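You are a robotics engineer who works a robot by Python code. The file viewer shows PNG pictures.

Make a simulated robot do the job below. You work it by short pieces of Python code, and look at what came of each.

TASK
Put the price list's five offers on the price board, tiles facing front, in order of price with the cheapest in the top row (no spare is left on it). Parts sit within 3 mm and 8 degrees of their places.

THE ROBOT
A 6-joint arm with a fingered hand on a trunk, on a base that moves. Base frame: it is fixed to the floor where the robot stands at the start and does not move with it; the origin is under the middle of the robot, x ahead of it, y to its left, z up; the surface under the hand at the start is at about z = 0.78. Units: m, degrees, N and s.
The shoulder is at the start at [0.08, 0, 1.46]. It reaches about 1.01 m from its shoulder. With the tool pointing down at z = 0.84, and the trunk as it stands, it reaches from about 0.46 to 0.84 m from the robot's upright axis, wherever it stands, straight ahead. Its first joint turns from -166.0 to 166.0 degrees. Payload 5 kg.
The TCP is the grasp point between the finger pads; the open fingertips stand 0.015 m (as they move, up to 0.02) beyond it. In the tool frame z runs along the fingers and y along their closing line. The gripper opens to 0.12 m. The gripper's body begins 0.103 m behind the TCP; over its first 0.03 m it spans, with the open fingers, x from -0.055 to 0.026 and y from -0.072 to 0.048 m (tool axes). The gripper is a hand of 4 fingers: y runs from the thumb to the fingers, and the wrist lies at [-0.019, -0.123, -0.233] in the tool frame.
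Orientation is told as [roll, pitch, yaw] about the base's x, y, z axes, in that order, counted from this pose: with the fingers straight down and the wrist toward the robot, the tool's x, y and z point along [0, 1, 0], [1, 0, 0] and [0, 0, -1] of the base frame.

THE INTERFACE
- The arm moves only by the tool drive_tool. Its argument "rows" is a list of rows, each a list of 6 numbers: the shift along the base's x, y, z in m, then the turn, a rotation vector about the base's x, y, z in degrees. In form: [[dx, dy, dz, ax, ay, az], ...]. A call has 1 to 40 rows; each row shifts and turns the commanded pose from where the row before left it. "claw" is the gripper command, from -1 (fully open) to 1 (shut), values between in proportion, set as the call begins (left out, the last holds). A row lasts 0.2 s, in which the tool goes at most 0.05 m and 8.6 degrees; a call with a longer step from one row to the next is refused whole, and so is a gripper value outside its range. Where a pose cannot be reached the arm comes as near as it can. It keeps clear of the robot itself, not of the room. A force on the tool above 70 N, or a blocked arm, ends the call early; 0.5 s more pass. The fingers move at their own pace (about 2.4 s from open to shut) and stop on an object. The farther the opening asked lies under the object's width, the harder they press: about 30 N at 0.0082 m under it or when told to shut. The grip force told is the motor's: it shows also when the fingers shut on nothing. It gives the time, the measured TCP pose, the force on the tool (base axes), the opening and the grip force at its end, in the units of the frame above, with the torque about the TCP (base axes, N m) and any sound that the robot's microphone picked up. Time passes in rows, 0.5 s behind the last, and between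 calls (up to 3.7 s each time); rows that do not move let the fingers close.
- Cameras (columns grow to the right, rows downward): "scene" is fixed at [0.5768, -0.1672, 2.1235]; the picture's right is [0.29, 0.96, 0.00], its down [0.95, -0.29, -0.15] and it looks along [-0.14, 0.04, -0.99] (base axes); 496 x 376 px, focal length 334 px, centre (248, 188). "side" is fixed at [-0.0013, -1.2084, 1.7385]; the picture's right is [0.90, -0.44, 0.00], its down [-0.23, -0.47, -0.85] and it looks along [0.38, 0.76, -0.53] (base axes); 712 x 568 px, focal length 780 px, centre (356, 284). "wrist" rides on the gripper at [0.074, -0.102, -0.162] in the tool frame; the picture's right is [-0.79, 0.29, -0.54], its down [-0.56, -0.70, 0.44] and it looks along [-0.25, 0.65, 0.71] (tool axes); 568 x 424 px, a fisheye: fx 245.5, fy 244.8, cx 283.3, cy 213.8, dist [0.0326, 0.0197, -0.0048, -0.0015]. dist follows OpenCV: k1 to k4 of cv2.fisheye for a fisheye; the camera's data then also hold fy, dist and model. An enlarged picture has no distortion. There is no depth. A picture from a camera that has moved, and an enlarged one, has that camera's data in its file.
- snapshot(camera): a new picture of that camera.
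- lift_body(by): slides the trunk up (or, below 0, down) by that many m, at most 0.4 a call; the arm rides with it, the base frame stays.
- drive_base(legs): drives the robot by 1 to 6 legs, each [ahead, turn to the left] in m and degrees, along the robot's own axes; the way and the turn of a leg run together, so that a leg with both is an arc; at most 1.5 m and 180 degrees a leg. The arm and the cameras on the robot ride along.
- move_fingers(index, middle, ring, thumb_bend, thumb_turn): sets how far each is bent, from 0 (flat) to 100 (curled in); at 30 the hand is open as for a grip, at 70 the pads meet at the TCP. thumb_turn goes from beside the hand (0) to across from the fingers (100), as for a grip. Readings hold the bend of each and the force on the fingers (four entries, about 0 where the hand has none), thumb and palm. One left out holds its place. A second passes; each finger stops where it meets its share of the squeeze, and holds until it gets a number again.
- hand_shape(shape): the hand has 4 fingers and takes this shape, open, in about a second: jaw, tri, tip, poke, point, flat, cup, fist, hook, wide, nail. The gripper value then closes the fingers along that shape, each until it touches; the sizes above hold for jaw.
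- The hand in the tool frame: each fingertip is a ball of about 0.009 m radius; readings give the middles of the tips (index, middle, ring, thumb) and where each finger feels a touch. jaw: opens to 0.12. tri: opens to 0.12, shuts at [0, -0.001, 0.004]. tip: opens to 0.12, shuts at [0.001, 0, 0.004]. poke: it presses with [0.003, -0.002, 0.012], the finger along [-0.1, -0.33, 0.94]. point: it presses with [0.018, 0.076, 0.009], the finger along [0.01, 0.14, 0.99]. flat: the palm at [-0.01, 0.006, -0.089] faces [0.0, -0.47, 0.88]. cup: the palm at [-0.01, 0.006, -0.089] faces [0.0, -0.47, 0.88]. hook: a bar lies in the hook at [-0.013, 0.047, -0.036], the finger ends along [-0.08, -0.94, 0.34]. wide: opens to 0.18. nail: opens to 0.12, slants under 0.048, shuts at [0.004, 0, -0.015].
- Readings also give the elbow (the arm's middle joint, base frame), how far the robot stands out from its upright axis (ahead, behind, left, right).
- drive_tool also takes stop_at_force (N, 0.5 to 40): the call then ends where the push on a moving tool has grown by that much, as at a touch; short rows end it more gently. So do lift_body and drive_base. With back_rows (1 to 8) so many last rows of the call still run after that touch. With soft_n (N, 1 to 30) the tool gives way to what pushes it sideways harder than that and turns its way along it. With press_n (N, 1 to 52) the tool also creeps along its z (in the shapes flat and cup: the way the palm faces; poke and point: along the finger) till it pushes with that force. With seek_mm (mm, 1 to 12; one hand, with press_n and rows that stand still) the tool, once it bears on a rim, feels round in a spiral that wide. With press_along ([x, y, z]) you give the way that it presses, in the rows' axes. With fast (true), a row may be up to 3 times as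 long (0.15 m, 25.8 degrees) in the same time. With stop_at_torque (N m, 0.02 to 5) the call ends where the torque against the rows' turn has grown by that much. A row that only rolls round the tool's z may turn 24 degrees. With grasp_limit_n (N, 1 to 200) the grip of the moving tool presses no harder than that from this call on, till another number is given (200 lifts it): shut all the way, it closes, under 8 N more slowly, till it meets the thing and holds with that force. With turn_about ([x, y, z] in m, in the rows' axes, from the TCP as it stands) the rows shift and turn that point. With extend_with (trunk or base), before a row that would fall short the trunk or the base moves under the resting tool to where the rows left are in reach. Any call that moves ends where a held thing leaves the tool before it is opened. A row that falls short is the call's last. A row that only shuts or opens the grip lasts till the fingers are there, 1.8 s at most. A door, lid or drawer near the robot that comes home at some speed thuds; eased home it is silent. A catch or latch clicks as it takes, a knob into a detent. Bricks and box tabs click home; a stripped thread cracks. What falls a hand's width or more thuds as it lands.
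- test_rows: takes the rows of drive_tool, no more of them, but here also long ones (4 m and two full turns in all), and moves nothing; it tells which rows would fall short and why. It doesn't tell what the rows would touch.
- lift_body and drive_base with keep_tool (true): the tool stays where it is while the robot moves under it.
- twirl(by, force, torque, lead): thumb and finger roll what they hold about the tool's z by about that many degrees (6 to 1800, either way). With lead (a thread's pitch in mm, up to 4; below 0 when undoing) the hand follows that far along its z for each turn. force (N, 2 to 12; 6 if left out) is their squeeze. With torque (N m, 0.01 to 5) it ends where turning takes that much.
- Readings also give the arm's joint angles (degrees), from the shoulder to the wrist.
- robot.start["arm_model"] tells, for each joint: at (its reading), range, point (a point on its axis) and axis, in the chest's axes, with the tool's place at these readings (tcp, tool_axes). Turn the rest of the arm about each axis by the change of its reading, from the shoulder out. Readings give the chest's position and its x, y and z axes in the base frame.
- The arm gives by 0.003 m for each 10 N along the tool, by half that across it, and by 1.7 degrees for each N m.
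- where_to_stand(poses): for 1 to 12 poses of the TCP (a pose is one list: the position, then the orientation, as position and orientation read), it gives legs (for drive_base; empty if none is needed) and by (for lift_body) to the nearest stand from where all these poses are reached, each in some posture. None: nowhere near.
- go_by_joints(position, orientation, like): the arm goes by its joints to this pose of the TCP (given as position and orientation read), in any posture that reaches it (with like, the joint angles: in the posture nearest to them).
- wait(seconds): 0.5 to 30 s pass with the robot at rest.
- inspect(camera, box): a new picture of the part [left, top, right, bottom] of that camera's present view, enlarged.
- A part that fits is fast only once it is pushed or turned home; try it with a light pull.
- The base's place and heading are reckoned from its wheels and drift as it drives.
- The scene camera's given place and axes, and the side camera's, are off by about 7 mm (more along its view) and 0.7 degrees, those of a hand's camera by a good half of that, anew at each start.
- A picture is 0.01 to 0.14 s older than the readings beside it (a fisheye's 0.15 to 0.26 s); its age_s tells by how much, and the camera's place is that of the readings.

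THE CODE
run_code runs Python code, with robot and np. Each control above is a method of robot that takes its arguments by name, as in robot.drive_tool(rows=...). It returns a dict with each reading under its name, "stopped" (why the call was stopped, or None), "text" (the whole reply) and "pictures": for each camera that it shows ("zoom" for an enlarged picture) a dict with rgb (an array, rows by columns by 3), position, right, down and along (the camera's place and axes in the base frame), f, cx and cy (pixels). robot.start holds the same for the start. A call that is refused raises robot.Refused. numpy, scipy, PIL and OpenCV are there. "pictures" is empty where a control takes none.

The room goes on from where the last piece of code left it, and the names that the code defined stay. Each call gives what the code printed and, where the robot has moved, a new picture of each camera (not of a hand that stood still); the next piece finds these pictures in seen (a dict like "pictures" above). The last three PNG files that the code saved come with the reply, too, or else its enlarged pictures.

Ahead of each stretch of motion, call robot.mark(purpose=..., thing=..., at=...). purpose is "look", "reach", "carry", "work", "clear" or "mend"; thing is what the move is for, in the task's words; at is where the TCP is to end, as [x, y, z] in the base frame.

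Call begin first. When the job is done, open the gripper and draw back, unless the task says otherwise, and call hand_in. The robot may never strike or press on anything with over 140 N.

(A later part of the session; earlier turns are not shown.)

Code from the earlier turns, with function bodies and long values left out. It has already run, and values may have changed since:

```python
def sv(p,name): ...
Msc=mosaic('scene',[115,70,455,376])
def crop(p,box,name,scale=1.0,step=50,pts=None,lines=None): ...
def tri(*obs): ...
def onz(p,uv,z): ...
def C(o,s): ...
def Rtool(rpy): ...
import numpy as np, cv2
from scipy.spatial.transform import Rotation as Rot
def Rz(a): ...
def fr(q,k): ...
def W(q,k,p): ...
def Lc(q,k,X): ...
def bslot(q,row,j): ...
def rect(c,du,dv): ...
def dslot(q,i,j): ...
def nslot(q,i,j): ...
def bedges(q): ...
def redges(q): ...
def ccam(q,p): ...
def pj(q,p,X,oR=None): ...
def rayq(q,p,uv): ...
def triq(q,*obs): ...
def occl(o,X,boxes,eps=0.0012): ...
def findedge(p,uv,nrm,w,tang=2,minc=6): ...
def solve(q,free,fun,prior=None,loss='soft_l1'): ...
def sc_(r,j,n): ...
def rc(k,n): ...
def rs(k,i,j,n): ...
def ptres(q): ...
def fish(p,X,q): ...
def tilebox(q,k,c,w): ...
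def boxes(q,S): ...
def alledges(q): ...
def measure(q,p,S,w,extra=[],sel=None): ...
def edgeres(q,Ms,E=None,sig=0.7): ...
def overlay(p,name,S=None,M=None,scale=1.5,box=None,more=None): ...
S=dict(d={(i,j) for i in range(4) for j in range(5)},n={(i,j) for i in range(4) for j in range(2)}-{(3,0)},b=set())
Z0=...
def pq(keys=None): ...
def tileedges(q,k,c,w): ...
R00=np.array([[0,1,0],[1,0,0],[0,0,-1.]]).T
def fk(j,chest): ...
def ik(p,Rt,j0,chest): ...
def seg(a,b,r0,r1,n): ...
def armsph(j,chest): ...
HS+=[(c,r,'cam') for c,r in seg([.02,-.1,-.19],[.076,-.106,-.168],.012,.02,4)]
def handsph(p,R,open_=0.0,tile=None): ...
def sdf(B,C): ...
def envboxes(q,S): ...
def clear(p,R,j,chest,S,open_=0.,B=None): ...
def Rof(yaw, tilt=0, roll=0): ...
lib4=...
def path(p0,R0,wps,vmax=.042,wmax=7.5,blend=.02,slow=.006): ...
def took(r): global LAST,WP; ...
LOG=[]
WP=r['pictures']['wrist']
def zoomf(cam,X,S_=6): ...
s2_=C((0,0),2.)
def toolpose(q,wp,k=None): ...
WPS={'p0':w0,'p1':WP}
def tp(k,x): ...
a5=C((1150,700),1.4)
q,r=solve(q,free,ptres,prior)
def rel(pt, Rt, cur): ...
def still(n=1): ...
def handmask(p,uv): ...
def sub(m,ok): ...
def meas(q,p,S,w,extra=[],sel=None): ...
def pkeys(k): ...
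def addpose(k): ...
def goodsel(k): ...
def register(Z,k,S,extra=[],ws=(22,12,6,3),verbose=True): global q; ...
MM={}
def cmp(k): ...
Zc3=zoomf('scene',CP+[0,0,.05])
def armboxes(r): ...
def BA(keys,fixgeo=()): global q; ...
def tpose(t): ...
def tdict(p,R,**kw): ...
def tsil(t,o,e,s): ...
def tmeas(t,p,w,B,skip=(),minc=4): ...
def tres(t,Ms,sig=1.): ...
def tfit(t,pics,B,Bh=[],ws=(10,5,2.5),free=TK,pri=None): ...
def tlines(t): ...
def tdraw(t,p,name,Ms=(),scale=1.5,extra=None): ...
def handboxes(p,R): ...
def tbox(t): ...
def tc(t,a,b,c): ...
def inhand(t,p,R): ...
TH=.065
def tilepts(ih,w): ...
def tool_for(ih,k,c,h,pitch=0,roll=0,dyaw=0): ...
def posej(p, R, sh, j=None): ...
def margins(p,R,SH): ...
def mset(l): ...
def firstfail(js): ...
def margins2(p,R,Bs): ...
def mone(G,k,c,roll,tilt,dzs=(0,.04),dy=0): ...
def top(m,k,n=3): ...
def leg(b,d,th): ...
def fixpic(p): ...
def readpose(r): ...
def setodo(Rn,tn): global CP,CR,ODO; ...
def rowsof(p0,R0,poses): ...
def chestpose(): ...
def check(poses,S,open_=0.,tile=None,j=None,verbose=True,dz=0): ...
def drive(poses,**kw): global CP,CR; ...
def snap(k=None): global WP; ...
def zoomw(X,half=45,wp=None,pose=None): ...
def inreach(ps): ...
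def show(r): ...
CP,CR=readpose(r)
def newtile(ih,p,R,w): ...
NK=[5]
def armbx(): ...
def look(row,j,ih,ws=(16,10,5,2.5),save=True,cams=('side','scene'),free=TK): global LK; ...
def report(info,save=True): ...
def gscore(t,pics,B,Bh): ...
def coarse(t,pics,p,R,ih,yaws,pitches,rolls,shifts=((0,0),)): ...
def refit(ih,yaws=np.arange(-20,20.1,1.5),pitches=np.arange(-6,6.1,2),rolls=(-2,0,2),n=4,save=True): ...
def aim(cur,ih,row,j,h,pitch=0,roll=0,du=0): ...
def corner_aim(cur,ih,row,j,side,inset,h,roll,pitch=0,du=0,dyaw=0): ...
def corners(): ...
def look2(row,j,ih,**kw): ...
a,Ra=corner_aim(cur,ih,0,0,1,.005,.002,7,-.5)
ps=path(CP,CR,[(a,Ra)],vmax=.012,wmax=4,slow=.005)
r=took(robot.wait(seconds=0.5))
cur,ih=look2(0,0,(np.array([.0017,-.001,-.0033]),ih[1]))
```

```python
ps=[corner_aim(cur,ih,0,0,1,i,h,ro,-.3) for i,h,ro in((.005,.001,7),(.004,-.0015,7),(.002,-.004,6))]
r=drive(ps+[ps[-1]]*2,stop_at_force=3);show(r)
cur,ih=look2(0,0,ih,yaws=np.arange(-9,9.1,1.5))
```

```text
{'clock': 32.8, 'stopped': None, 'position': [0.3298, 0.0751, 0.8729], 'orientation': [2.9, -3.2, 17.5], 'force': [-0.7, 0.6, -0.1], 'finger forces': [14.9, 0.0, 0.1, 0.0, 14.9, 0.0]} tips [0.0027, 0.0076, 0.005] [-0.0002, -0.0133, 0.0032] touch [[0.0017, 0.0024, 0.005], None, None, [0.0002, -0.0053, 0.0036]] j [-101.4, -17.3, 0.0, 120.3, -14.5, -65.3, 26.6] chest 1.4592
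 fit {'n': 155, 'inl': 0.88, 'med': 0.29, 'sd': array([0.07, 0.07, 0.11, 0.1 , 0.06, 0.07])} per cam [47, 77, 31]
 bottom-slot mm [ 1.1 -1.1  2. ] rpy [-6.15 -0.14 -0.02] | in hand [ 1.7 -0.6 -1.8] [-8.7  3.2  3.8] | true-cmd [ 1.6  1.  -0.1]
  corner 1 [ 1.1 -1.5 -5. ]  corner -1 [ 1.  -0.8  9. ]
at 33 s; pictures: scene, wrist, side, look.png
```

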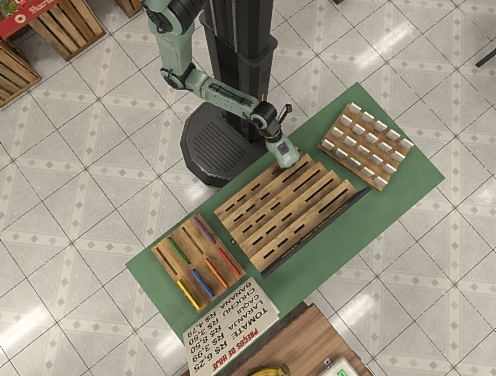

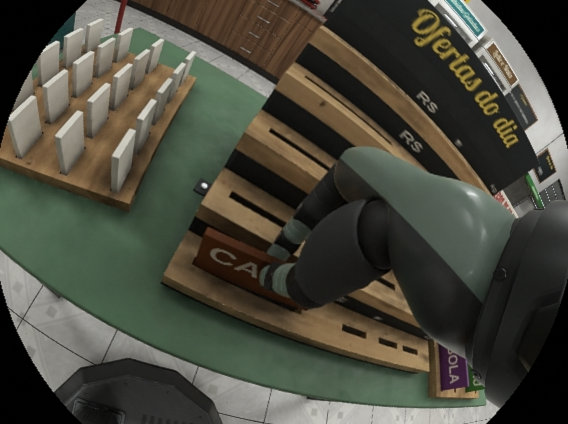

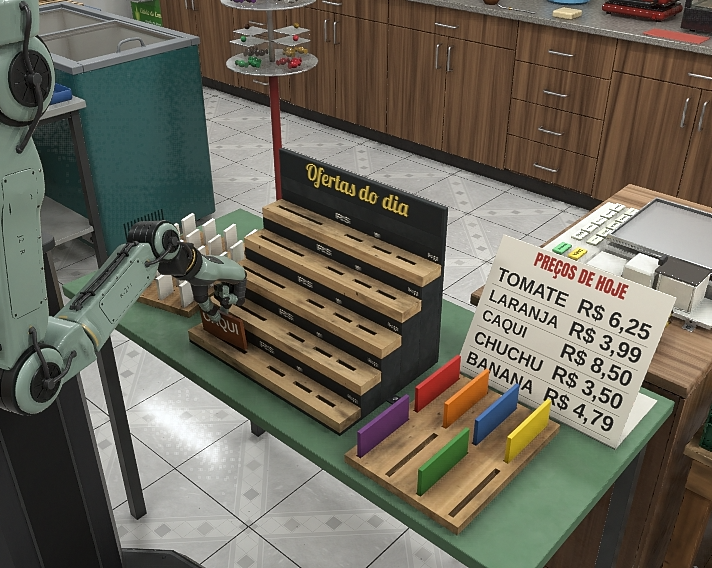

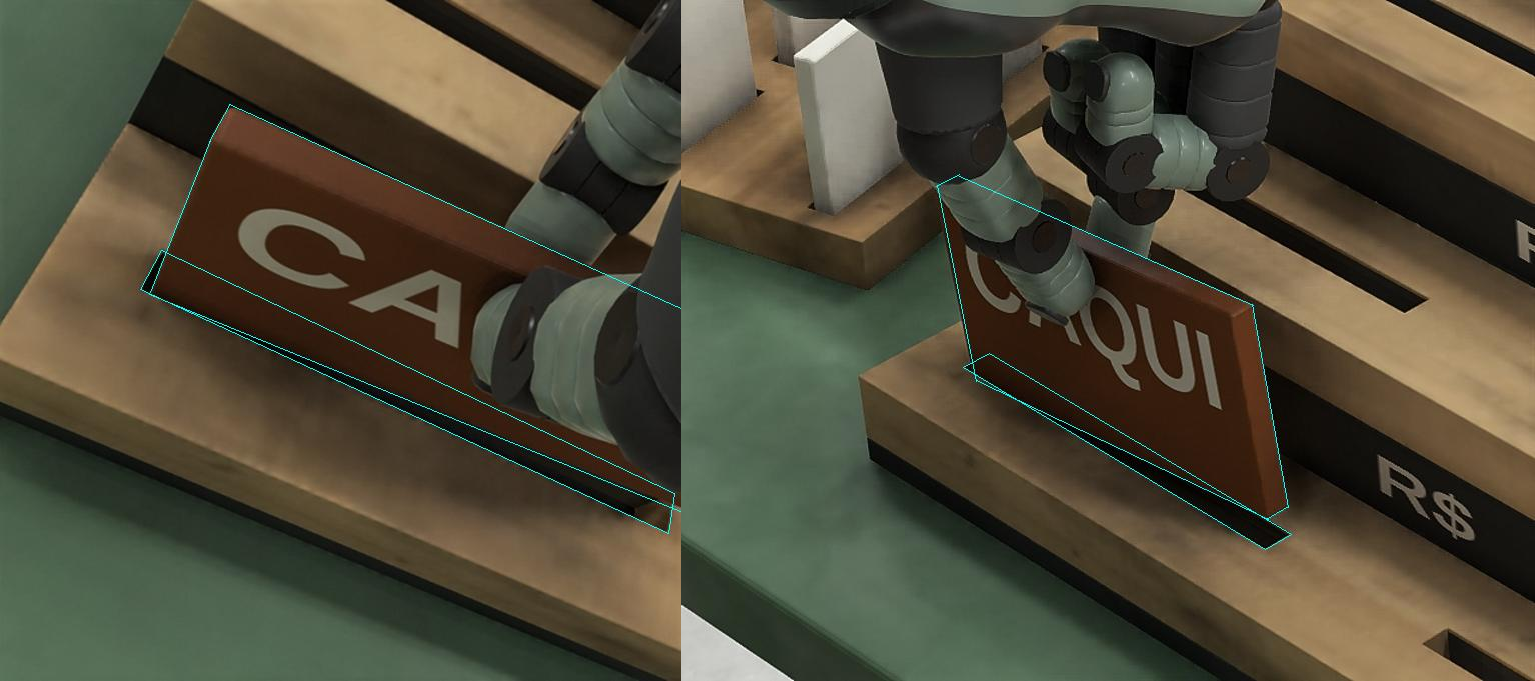

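```python
ih=(np.array([.0018,-.0011,-.0032]),ih[1])
ps=[corner_aim(cur,ih,0,0,1,i,h,ro,-.3) for i,h,ro in((.0005,-.0045,4.5),(0,-.005,2.8),(0,-.0055,1.2),(0,-.0065,0),(0,-.010,0),(0,-.014,0))]
r=drive(ps,stop_at_force=3);show(r)
z=zoomf('side',CP-[0,0,.02]);crop(z,(0,0,712,568),'a.png',1.3,0)
```

```text
{'clock': 34.4, 'stopped': None, 'position': [0.3315, 0.0676, 0.8575], 'orientation': [9.0, -2.9, 17.2], 'force': [0.5, 0.2, -0.3], 'finger forces': [15.1, 0.0, 0.0, 0.0, 14.9, 0.1]} tips [0.0027, 0.0076, 0.005] [-0.0002, -0.0133, 0.0032] touch [[0.0022, 0.0016, 0.0051], None, None, [0.0013, -0.0056, 0.0033]] j [-95.1, -19.0, 0.0, 118.1, -5.5, -58.6, 22.1] chest 1.4592
at 34 s; pictures: scene, wrist, side, a.png
```

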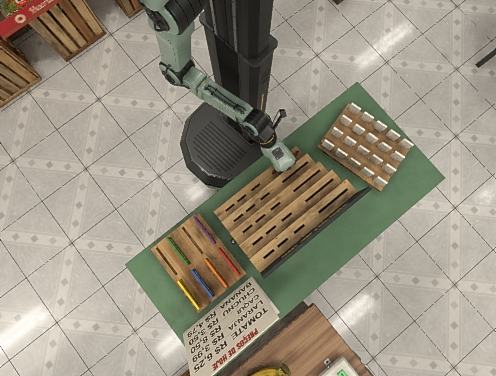

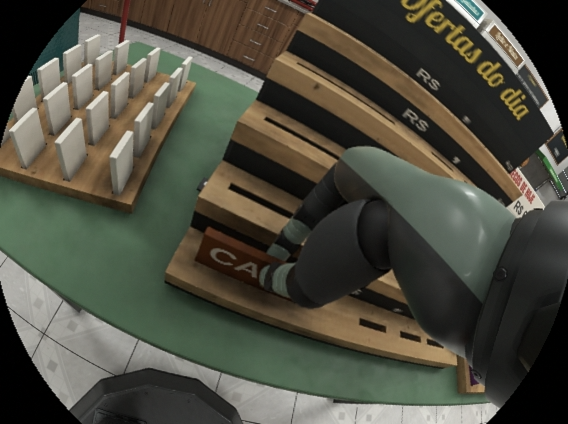

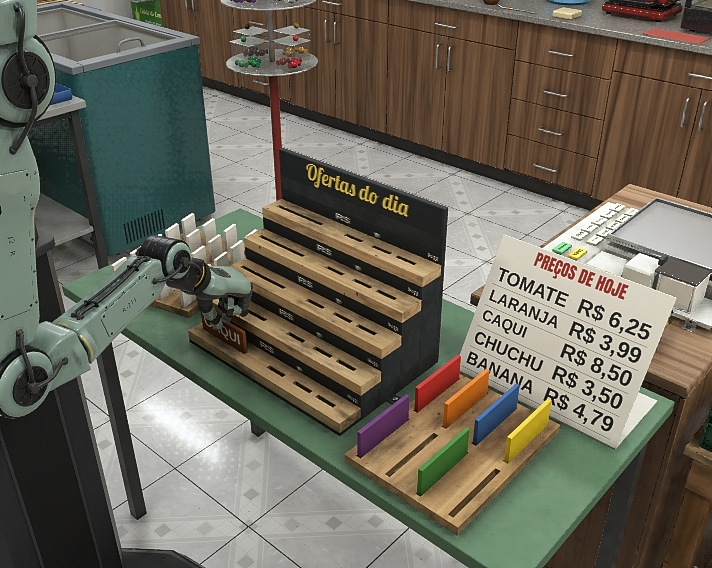

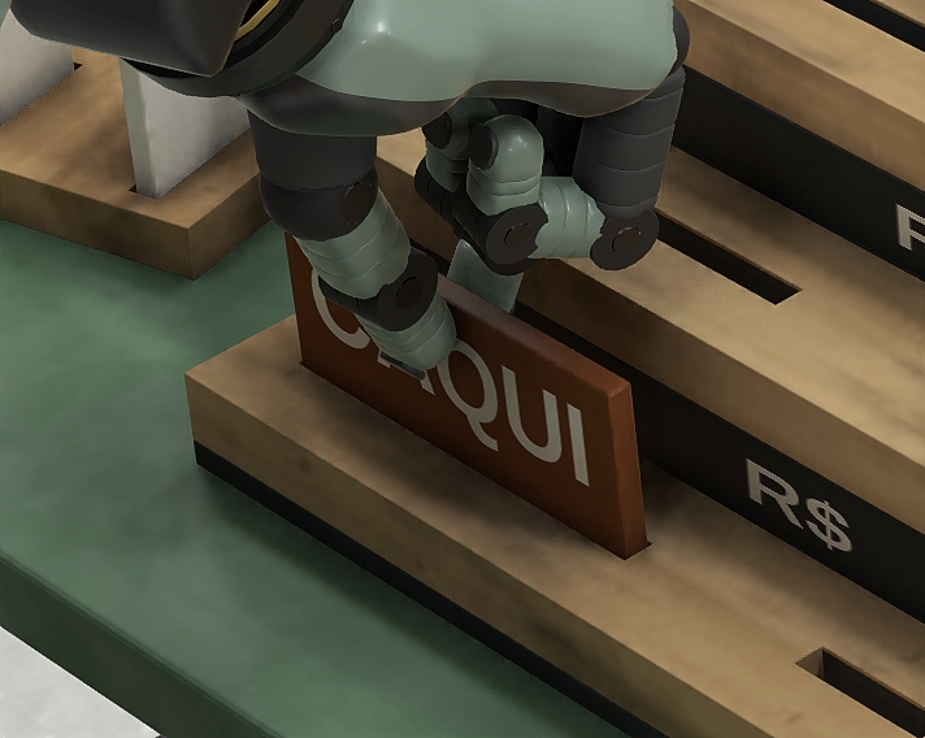

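```python
robot.mark(purpose='clear',thing='CAQUI tile',at=[float(x) for x in CP+[0,0,.04]])
r=drive(still(1),claw=0.78);show(r);print(r['grip_width'],r['bend'],[l for l in r['text'].split('\n') if 'sound' in l])
z=zoomf('side',CP-[0,0,.02])
def slottile(row,j,depth=.022):
    return tdict(W(q,'b',bslot(q,row,j)[0]+[0,0,TH-depth]),Rz(q['ba']),tt=.008,w=q['nw'] if j==0 else q['dw'],h=TH,rb=.0009)
t=slottile(0,0);tdraw(t,z,'a.png',(),1.3)
```

```text
{'clock': 35.9, 'stopped': None, 'position': [0.3311, 0.0674, 0.8578], 'orientation': [8.9, -2.9, 17.2], 'force': [-0.6, 0.0, 0.1], 'finger forces': [0.7, 0.0, 0.0, 0.0, 0.0, 0.1]} tips [0.0024, 0.0149, 0.0046] [0.0001, -0.0167, 0.0042] touch [[0.0032, 0.0279, -0.0004], None, None, None] j [-95.1, -19.0, 0.0, 118.2, -5.5, -58.7, 22.1] chest 1.4592
0.0136 [66.0, 95.0, 97.0, 66.0, 100.0] []
at 36 s; pictures: scene, wrist, side, a.png
```

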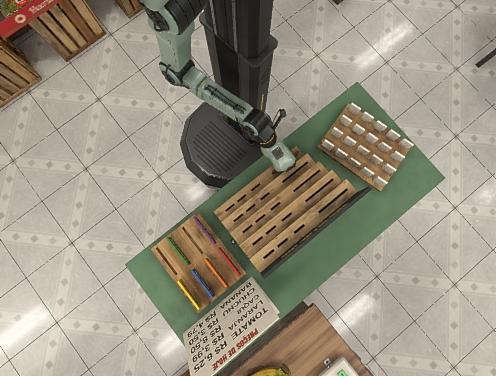

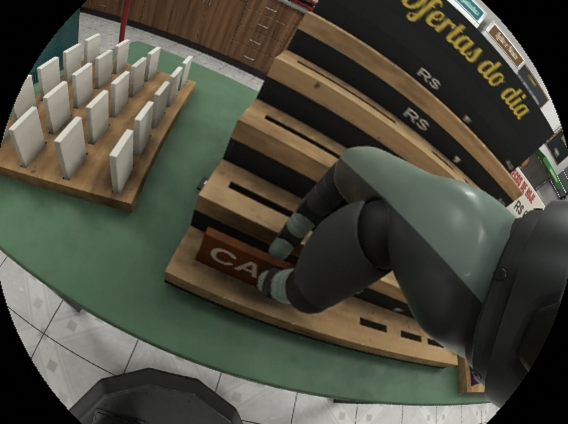

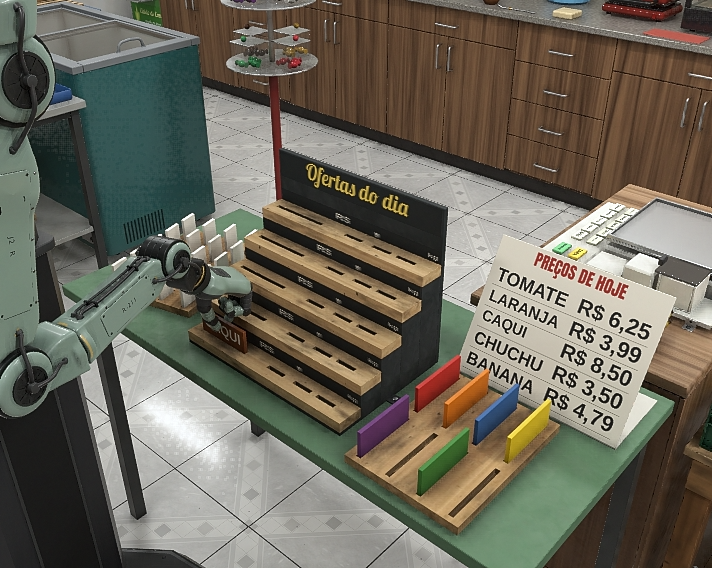

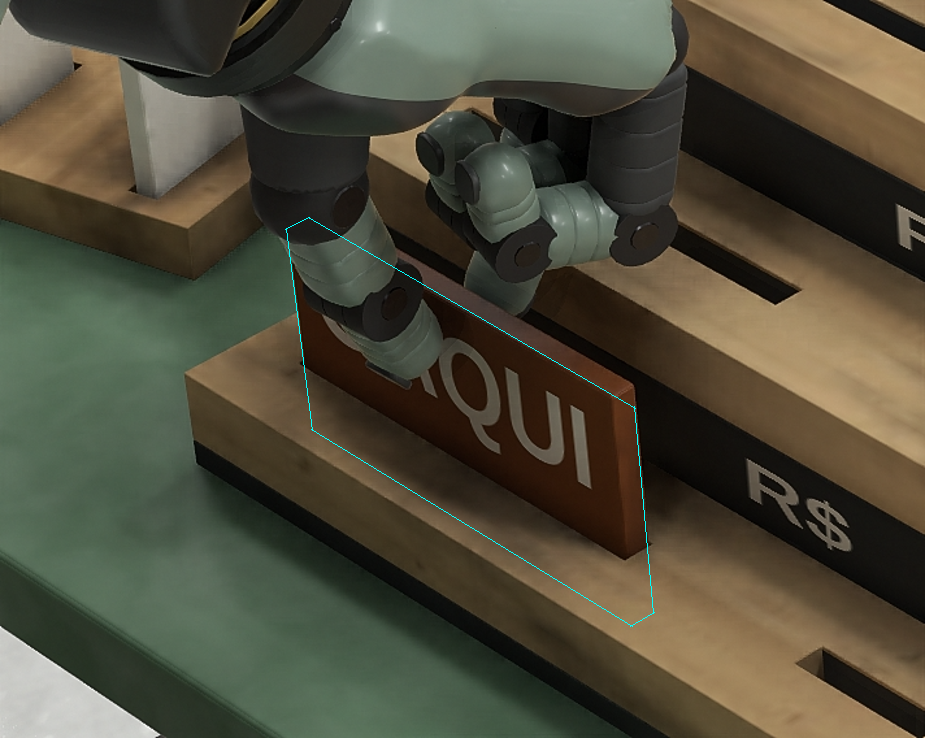

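```python
def deep(row,j,d): 
    c,l=bslot(q,row,j);return W(q,'b',np.array(rect(c-[0,0,d],q['sw'],l)))
z=dict(Z0[1]);z['rgb']=(255*(np.asarray(z['rgb'])/255.)**.5).astype(np.uint8)
L=list(pj(q,z,np.concatenate([deep(4,1,.015),deep(4,2,.022),deep(3,2,.015),deep(3,3,.022)])))
crop(z,(30,90,540,380),'a.png',2.6,0,lines=L)
snap();z=zoomw(W(q,'b',bslot(q,0,1)[0]),25);z['rgb']=(255*(np.asarray(z['rgb'])/255.)**.5).astype(np.uint8)
crop(z,(0,0,568,568),'b.png',1.3,0,lines=list(pj(q,z,np.concatenate([deep(0,1,0),deep(0,1,.015)]))))
Zs=zoomf('side',CP-[0,0,.02]);t,Ms,info=tfit(slottile(0,0,.015),[Zs],boxes(q,S),handboxes(CP,CR),ws=(8,4,2),free=['z','pa']);print(Lc(q,'b',tpose(t)[0]),t['pa'],info)
```

```text
[0.0279 0.3452 0.0502] -0.811985892680753 {'n': 37, 'inl': 0.81, 'med': 0.38, 'sd': array([0.09, 0.12])}
at 36 s; pictures: a.png, b.png
```

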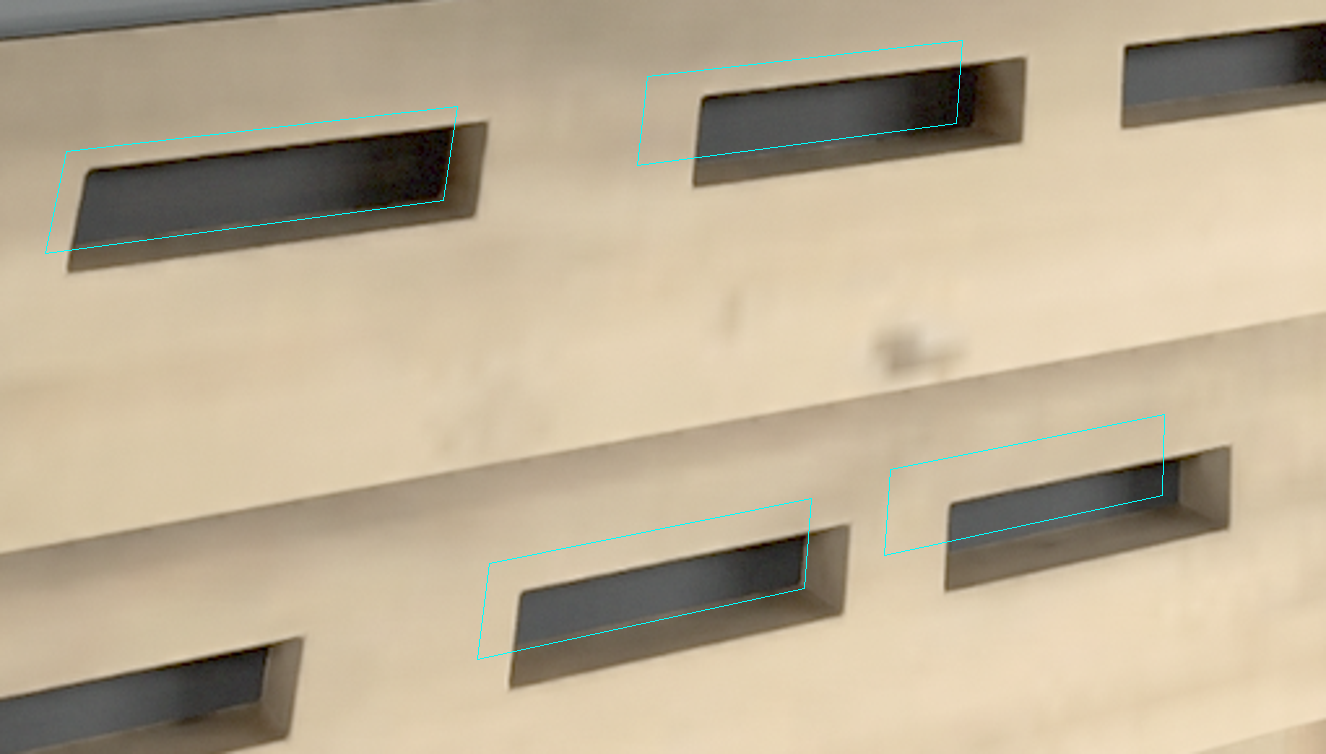

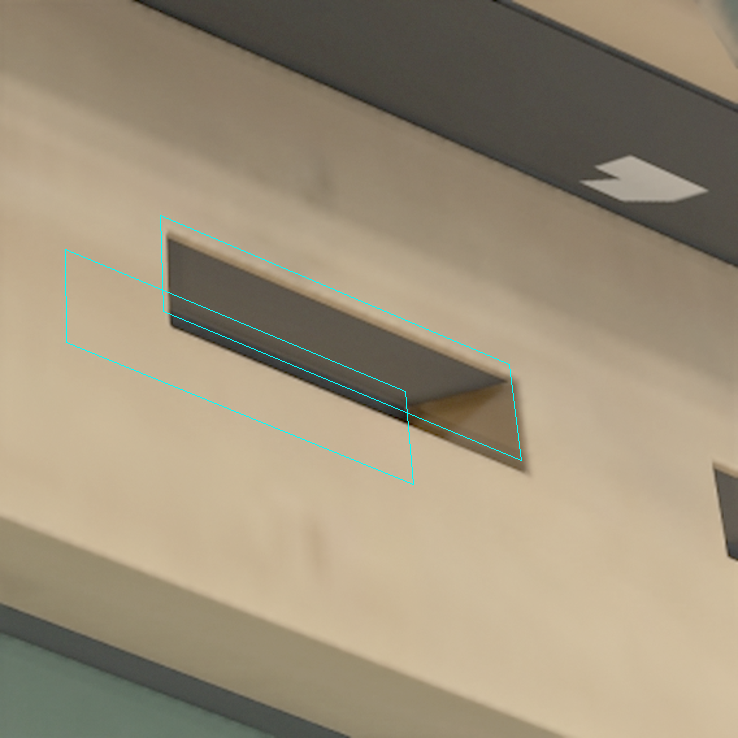

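```python
S['b'].add((0,0))
def boxes(q,S):
    B=[];o,R=fr(q,'b')
    for r in range(5):
        z1=r*q['H'];z0=-.032
        B.append((W(q,'b',[(r+.5)*q['D'],q['W']/2,(z0+z1)/2]),R,np.array([q['D']/2,q['W']/2,(z1-z0)/2])))
    z1=4*q['H']+.115
    B.append((W(q,'b',[5*q['D']+.006,q['W']/2,(z1-.032)/2]),R,np.array([.006,q['W']/2,(z1+.032)/2])))
    for (i,j) in S['d']: B.append(tilebox(q,'d',dslot(q,i,j),q['dw']))
    for (i,j) in S['n']: B.append(tilebox(q,'n',nslot(q,i,j),q['nw']))
    for (r,j) in S['b']: B.append(tilebox(q,'b',bslot(q,r,j)[0]-[0,0,.003],q['nw'] if j==0 else q['dw']))
    return B
ub=Rz(q['ba'])[:,0]
pm=W(q,'b',[.05,.2,.17]);Rm=Rof(0,0,10)
ps=path(CP,CR,[(CP-ub*.002+[0,0,.05],CR),(pm,Rm)],blend=.02);check(ps,S,.002)
print([ (Lc(q,'b',p)*1000).round(1).tolist() for p,_ in ps[:4]],Lc(q,'b',CP))
if inreach(ps):
    robot.mark(purpose='reach',thing='TOMATE tile',at=[float(x) for x in W(q,'n',nslot(q,0,1)+[0,-.02,.05])])
    r=drive(ps);r=took(robot.hand_shape(shape='tri'));show(r);print(r['fingertips'])
    z=zoomf('side',CP+[0,0,.04],5);crop(z,(0,0,712,568),'a.png',1.3,0)
```

```text
8 rows; clear {'upper': (0.355, 7), 'elbow': (0.348, 7), 'fore': (0.215, 0), 'wrist': (0.21, 0), 'palm': (0.068, 0), 'cam': (0.19, 0), 'index': (0.002, 0), 'thumb': (0.003, 0), 'curl': (0.029, 0)} 
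 jmin [-95. -19. 120.  -5. -85.  15.] jmax [-71. -11. 134.   1. -61.  22.] ikerr 0.0
[[26.3, 343.5, 58.7], [25.5, 343.3, 80.2], [27.5, 327.8, 105.4], [33.8, 292.3, 123.4]] [0.0268 0.3435 0.0477]
{'clock': 38.8, 'stopped': None, 'position': [0.4062, -0.0572, 0.9801], 'orientation': [10.1, 0.1, -0.2], 'force': [0.1, 0.6, 1.2], 'finger forces': [0.0, 0.1, 0.1, 0.0, 0.0, 0.1]} tips [0.0102, 0.0672, 0.0037] [0.0008, -0.0684, 0.003] touch None j [-70.4, -10.7, 0.0, 133.6, 1.3, -84.9, 14.7] chest 1.4592
[[0.0102, 0.0672, 0.0037], [-0.0127, 0.0618, 0.0041], [-0.0326, -0.0091, -0.0644], [0.0008, -0.0684, 0.003]]
at 39 s; pictures: scene, wrist, side, a.png
```

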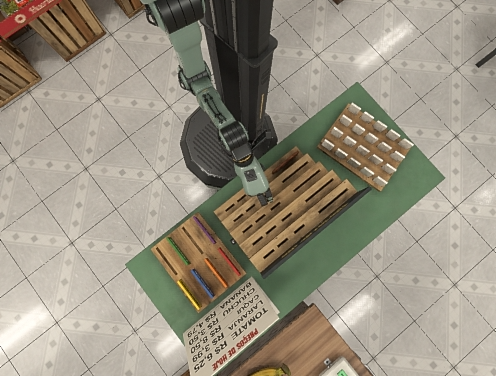

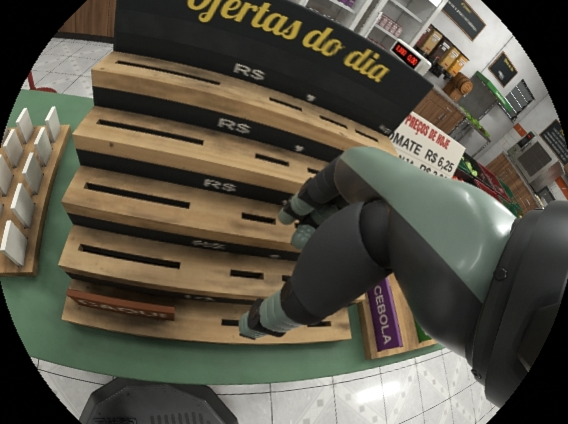

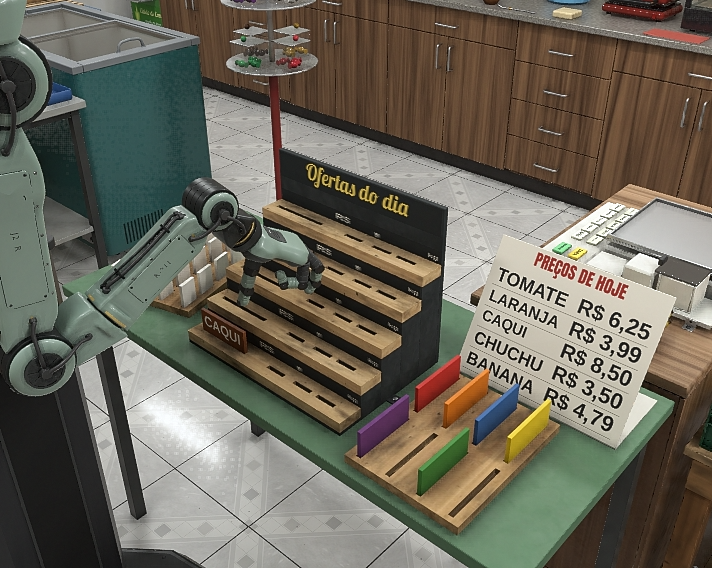

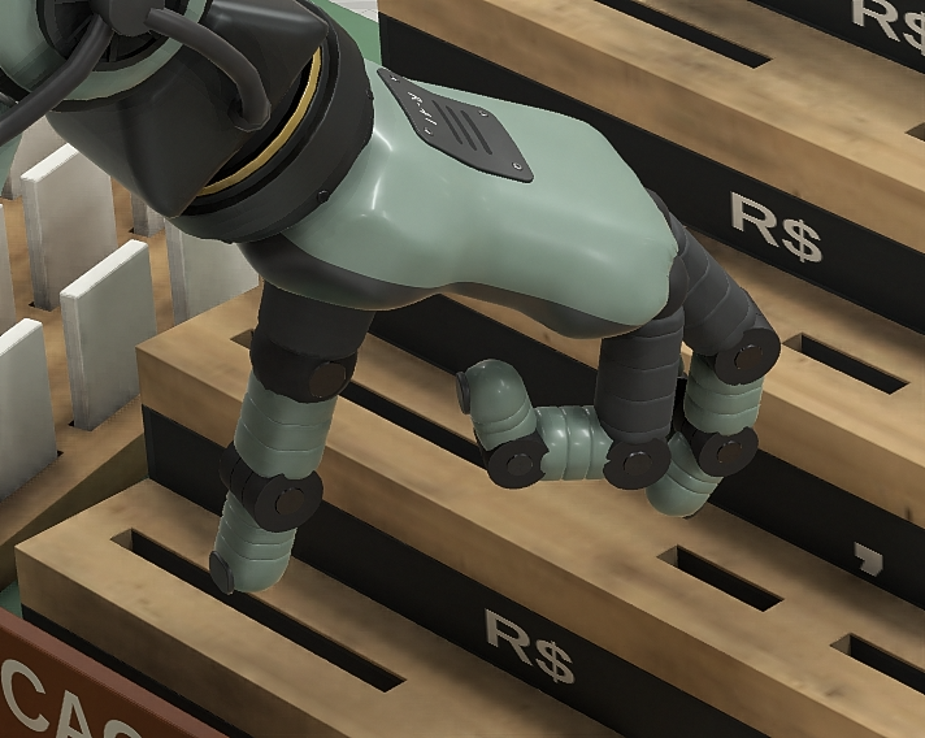

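```python
def onplane(pic,uv,pose,x):
    o,d=rayq(q,pic,uv);p,R=pose;o=(o-p)@R;d=d@R;return o+d*(x-o[0])/d[0]
s13=C((0,0),1.3);pose=(CP+np.array([.001,0,-.001]),CR)
for nm,uv,x in(('ringPIP',(637,463),-.047),('ringDIP',(517,465),-.044),('midPIP',(749,356),-.025),('midDIP',(729,452),-.024),('thumbMP',(327,379),-.016),('thumbIP',(290,501),-.013),('midtip',(680,490),-.0127),('thumbtip',(250,562),.0008)):
    print(nm,onplane(z,s13(*uv),pose,x).round(4))
for nm,uv,x in(('ringPIP',(640,240),-.047),('ringDIP',(527,249),-.044),('thumbMP',(347,208),-.016),('thumbIP',(393,301),-.013)):
    print('13mm',nm,onplane(Zs,s13(*uv),cur if 0 else (LOG[-3][0]+np.array([.0015,.0005,-.0005]),LOG[-3][1]),x).round(4))
# camera housing from two scene views
def toolray(pic,uv,pose):
    o,d=rayq(q,pic,uv);p,R=pose;return (o-p)@R,d@R
def meet(rs):
    A=np.zeros((3,3));b=np.zeros(3)
    for o,d in rs:P=np.eye(3)-np.outer(d,d);A+=P;b+=P@o
    return np.linalg.solve(A,b)
Zx=zoomf('scene',CP+CR@np.array([.05,-.08,-.15]));crop(Zx,(0,0,496,376),'b.png',2,0,pts=[pj(q,Zx,CP+CR@c) for c,r_,n in HS])
Zy=zoomf('side',CP+CR@np.array([.02,-.09,-.17]),4);crop(Zy,(0,0,712,568),'a.png',1.3,0,pts=[pj(q,Zy,CP+CR@c) for c,r_,n in HS])
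print(meet([toolray(Msc,a5(632,188),toolpose(q,WPS['p0'],'p0')),toolray(Zc3,s2_(838,247),toolpose(q,WPS['p3'],'p3'))]))
```

```text
ringPIP [-0.047   0.0285 -0.0405]
ringDIP [-0.044  -0.0056 -0.0479]
midPIP [-0.025   0.0712 -0.0487]
midDIP [-0.024   0.0672 -0.0139]
thumbMP [-0.016  -0.0491 -0.0692]
thumbIP [-0.013  -0.0591 -0.0265]
midtip [-0.0127  0.0578  0.0066]
thumbtip [ 0.0008 -0.0663  0.0052]
13mm ringPIP [-0.047   0.0225 -0.0426]
13mm ringDIP [-0.044  -0.0095 -0.0559]
13mm thumbMP [-0.016  -0.0422 -0.0685]
13mm thumbIP [-0.013  -0.0289 -0.0275]
[ 0.0785 -0.1114 -0.1788]
at 39 s; pictures: b.png, a.png
```

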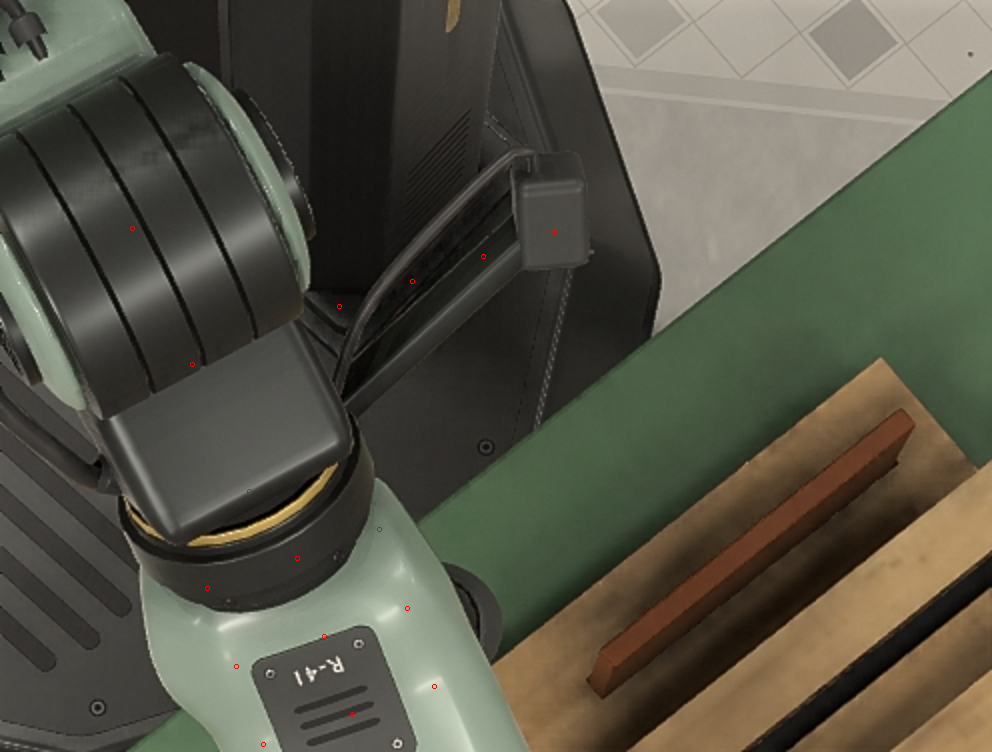

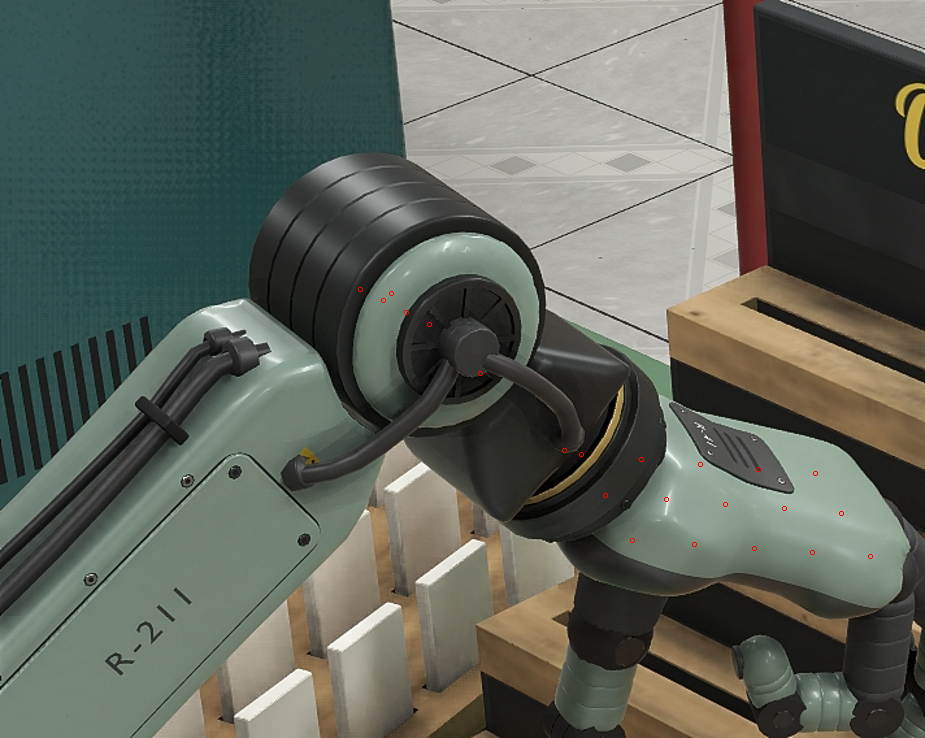

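```python
HS=[(c,r,'palm') for c,r in seg([-.019,-.123,-.233],[-.019,-.07,-.163],.045,.042,3)]
for x in(-.034,-.015,.004): HS+=[(c,r,'palm') for c,r in seg([x,-.048,-.135],[x,.028,-.105],.025,.02,5)]
HS+=[(c,r,'cam') for c,r in seg([.01,-.075,-.17],[.06,-.1,-.174],.01,.01,4)]+[(np.array([.078,-.109,-.173]),.022,'cam')]
SHAPE='tri'
def chain(pts,rs,name,n=4):
    o=[]
    for i in range(len(pts)-1): o+=[(c,r,name) for c,r in seg(pts[i],pts[i+1],rs[i],rs[i+1],n)]
    return o
def handsph(p,R,open_=0.0,tile=None):
    o=open_;L=list(HS);xi=.010 if SHAPE=='tri' else .003
    L+=chain([[xi,.010+o,.005],[xi,.017+o*.85,-.015],[.01,.026+o*.55,-.044],[.011,.036,-.095]],[.009,.011,.012,.012],'index')+[(np.array([xi,.0205+o,.003]),.0035,'index')]
    L+=chain([[0,-.012-o,.004],[-.002,-.025-o*.7,-.027],[-.004,-.041-o*.3,-.069],[-.005,-.05,-.115]],[.01,.013,.016,.02],'thumb')
    L+=chain([[-.034,-.008,-.053],[-.036,.024,-.042],[-.038,.032,-.095]],[.012,.013,.012],'curl')
    if SHAPE=='tri': L+=chain([[-.012,.010+o,.005],[-.013,.025+o*.9,-.010],[-.014,.042+o*.6,-.04],[-.014,.036,-.098]],[.009,.0115,.013,.012],'mid')
    else: L+=chain([[-.012,-.004,-.046],[-.013,.03,-.038],[-.014,.036,-.098]],[.012,.013,.012],'curl')
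    return [(p+R@c,r,n) for c,r,n in L]
PC=np.array([0.,-.0008,.0042])
def grasp(k,c,roll,tilt=0,dv=0,gd=.008,dyaw=0):
    R=Rof(q[k+'a']+dyaw,tilt,roll);return W(q,k,np.array(c)+[0,dv,q['th']-gd])-R@PC,R
S2=dict(S);S2['n']=S['n']-{(0,1)}
for roll,tilt,dv in((10,0,-.02),(10,0,-.03),(10,-3,-.03),(15,0,-.02),(15,0,-.03),(15,-3,-.02),(20,0,-.02),(20,0,-.01),(5,0,-.04),(10,0,-.04)):
    g=grasp('n',nslot(q,0,1),roll,tilt,dv);o,J,e=check([g],S2,.01,j=np.array([-50,15,90,-20,-60,60.]),verbose=False)
    print(roll,tilt,dv,{k:v[0] for k,v in o.items() if k not in('upper','elbow')},J[0].round(0))
```

```text
10 0 -0.02 {'fore': 0.078, 'wrist': 0.054, 'palm': 0.012, 'cam': 0.001, 'index': 0.024, 'thumb': 0.012, 'curl': 0.031, 'mid': 0.012} [-59.  17.  78. -32. -74.  74.]
10 0 -0.03 {'fore': 0.083, 'wrist': 0.058, 'palm': 0.017, 'cam': 0.006, 'index': 0.024, 'thumb': 0.012, 'curl': 0.026, 'mid': 0.012} [-58.  16.  80. -31. -74.  73.]
10 -3 -0.03 {'fore': 0.088, 'wrist': 0.065, 'palm': 0.023, 'cam': 0.01, 'index': 0.023, 'thumb': 0.017, 'curl': 0.026, 'mid': 0.01} [-57.  16.  80. -28. -75.  72.]
15 0 -0.02 {'fore': 0.083, 'wrist': 0.059, 'palm': 0.018, 'cam': 0.013, 'index': 0.025, 'thumb': 0.012, 'curl': 0.026, 'mid': 0.011} [-58.  14.  81. -30. -69.  76.]
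15 0 -0.03 {'fore': 0.089, 'wrist': 0.065, 'palm': 0.025, 'cam': 0.02, 'index': 0.025, 'thumb': 0.012, 'curl': 0.022, 'mid': 0.011} [-58.  13.  83. -30. -70.  75.]
15 -3 -0.02 {'fore': 0.088, 'wrist': 0.065, 'palm': 0.023, 'cam': 0.017, 'index': 0.023, 'thumb': 0.016, 'curl': 0.026, 'mid': 0.009} [-57.  15.  81. -27. -71.  74.]
20 0 -0.02 {'fore': 0.089, 'wrist': 0.065, 'palm': 0.025, 'cam': 0.027, 'index': 0.025, 'thumb': 0.012, 'curl': 0.021, 'mid': 0.01} [-57.  12.  83. -29. -65.  78.]
20 0 -0.01 {'fore': 0.082, 'wrist': 0.059, 'palm': 0.017, 'cam': 0.019, 'index': 0.025, 'thumb': 0.012, 'curl': 0.027, 'mid': 0.01} [-58.  13.  82. -29. -65.  79.]
5 0 -0.04 {'fore': 0.082, 'wrist': 0.057, 'palm': 0.017, 'cam': -0.002, 'index': 0.024, 'thumb': 0.013, 'curl': 0.028, 'mid': 0.013} [-59.  17.  79. -33. -78.  71.]
10 0 -0.04 {'fore': 0.088, 'wrist': 0.064, 'palm': 0.024, 'cam': 0.013, 'index': 0.024, 'thumb': 0.012, 'curl': 0.024, 'mid': 0.012} [-58.  14.  82. -31. -74.  73.]
at 39 s; pictures: none, as the robot has not moved
```

```python
lib10=r'''
OFFS=[]
def offset(p):
    """true minus commanded position near p, from the settled stops of this stand"""
    if not OFFS: return np.zeros(3)
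    w=np.array([1/(.04**2+np.sum((a-p)**2))**2 for a,b in OFFS]);return (w[:,None]*np.array([b for a,b in OFFS])).sum(0)/w.sum()
def regrack(k,c,save=None):
    NK[0]+=1;key='p%d'%NK[0];snap(key);c=np.array(c)
    pts=[c+[0,.08,0],c+[-.06,.03,0],c+[.09,.06,0],c+[-.06,-.08,0],c+[0,.17,0],c+[.09,.17,0]]
    Z=[zoomw(W(q,k,x),55,pose=key) for x in pts]
    if k=='n': Z+=[zoomw(W(q,'b',x),55,pose=key) for x in([.08,.05,.05],[.2,.03,.15])]
    else: Z+=[zoomw(W(q,'b',x),45,pose=key) for x in([.2,.4,.15],)]
    MM[key]=register(Z,key,S,ws=(16,8,4,2.5));cur=toolpose(q,WP,key);OFFS.append((CP.copy(),cur[0]-CP))
    global RZ;RZ=Z
    print(' pinch-slot mm',((Lc(q,k,cur[0]+cur[1]@PC)-c-[0,0,q['th']])*1000).round(1),'true-cmd',((cur[0]-CP)*1000).round(1),np.degrees(Rot.from_matrix(cur[1]@CR.T).as_rotvec()).round(2))
    return cur
'''
open('lib10.py','w').write(lib10); exec(lib10)
OFFS+= [(np.array([.517,-.377,.934]),np.array([.0002,-.0003,-.001])),(np.array([.33,.07,.88]),np.array([.0014,.0003,-.0006]))]
pg,Rg=grasp('n',nslot(q,0,1),15,-1,-.025,.009);pc=pg-offset(pg);un=Rz(q['na'])
ps=path(CP,CR,[(W(q,'b',[.09,-.03,.19]),Rof(-45,0,15)),(pc+[0,0,.075]-un[:,1]*.01,Rg),(pc,Rg)],blend=.025)
check(ps,S2,.01);check(ps[:8],S,.055)
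print([(Lc(q,'n',p+R@PC)-nslot(q,0,1)).round(3).tolist() for p,R in ps[-5:]]);ok=inreach(ps)
```

```text
14 rows; clear {'upper': (0.269, 13), 'elbow': (0.255, 13), 'fore': (0.087, 13), 'wrist': (0.064, 13), 'palm': (0.023, 13), 'cam': (0.018, 13), 'index': (0.024, 13), 'thumb': (0.013, 13), 'curl': (0.023, 13), 'mid': (0.011, 13)} 
 jmin [-69. -10.  82. -29. -87.  15.] jmax [-52.  14. 134.   1. -70.  75.] ikerr 0.0
8 rows; clear {'upper': (0.288, 7), 'elbow': (0.275, 7), 'fore': (0.258, 7), 'wrist': (0.238, 7), 'palm': (0.138, 0), 'cam': (0.177, 7), 'index': (0.043, 1), 'thumb': (0.075, 7), 'curl': (0.107, 0), 'mid': (0.05, 0)} 
 jmin [-69. -10. 118. -13. -87.  15.] jmax [-52.   5. 134.   1. -85.  41.] ikerr 0.0
[[-0.011, -0.052, 0.141], [-0.001, -0.034, 0.11], [-0.0, -0.029, 0.078], [-0.0, -0.027, 0.057], [-0.0, -0.025, 0.046]]
at 39 s; pictures: scene, wrist, side
```

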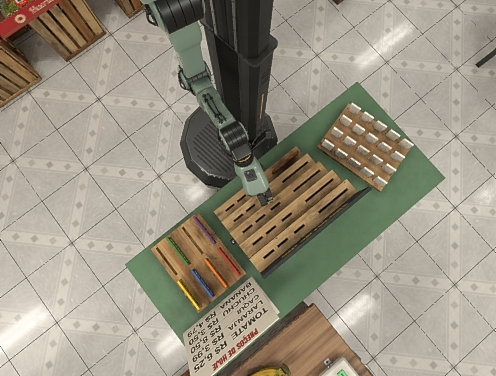

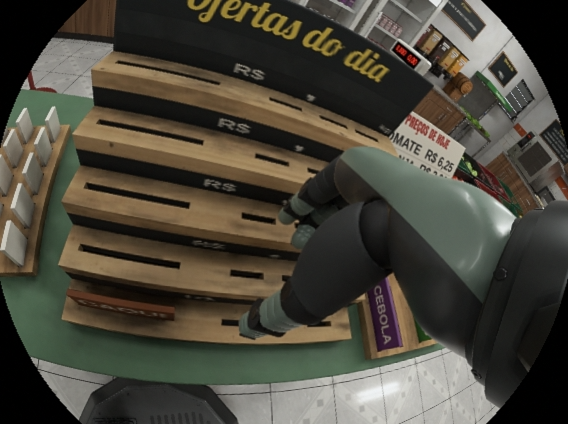

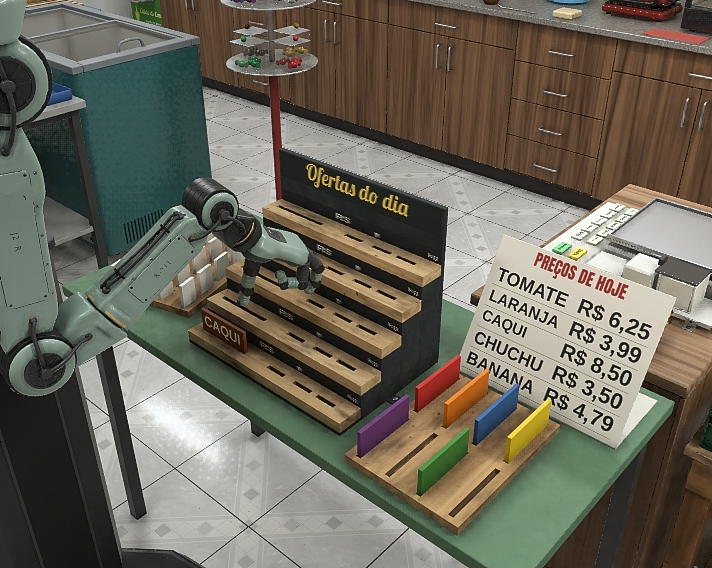

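```python
exec(lib4[lib4.index('def path'):lib4.index('def rowsof')].replace("slow=.006):","slow=.003,acc=.008):").replace("    acc=.011\n",""))
ps=path(CP,CR,[(W(q,'b',[.09,-.03,.19]),Rof(-45,0,15)),(pc+[0,0,.075]-un[:,1]*.01,Rg),(pc,Rg)],blend=.025);print(len(ps))
r=drive(ps+[ps[-1]]*2,claw=.57);show(r);print(r['fingertips'])
cur=regrack('n',nslot(q,0,1))
z=zoomf('side',CP+[0,0,.07],4);crop(z,(0,0,712,568),'a.png',1.3,0)
z=zoomw(CP,50);sv(z,'b.png')
```

```text
16
{'clock': 42.6, 'stopped': None, 'position': [0.6114, -0.2673, 0.8484], 'orientation': [15.3, 1.0, -68.1], 'force': [0.2, -0.5, -0.1], 'finger forces': [0.1, 0.1, 0.0, 0.1, 0.0, 0.0]} tips [0.0104, 0.0219, 0.0049] [0.0009, -0.0227, 0.0036] touch None j [-57.2, 13.4, 0.0, 82.5, -28.7, -69.4, 74.7] chest 1.4592
[[0.0104, 0.0219, 0.0049], [-0.011, 0.0217, 0.0051], [-0.0326, -0.0091, -0.0644], [0.0009, -0.0227, 0.0036]]
p15 n 42 inl 1.0 med 0.14 corr [-0.97  2.18 -1.12 -0.01  0.16 -0.02]
 pinch-slot mm [  0.  -25.5  -8.5] true-cmd [-0.2 -0.5 -0.5] [ 0.1  -0.21  0.46]
at 43 s; pictures: scene, wrist, side, a.png, b.png
```

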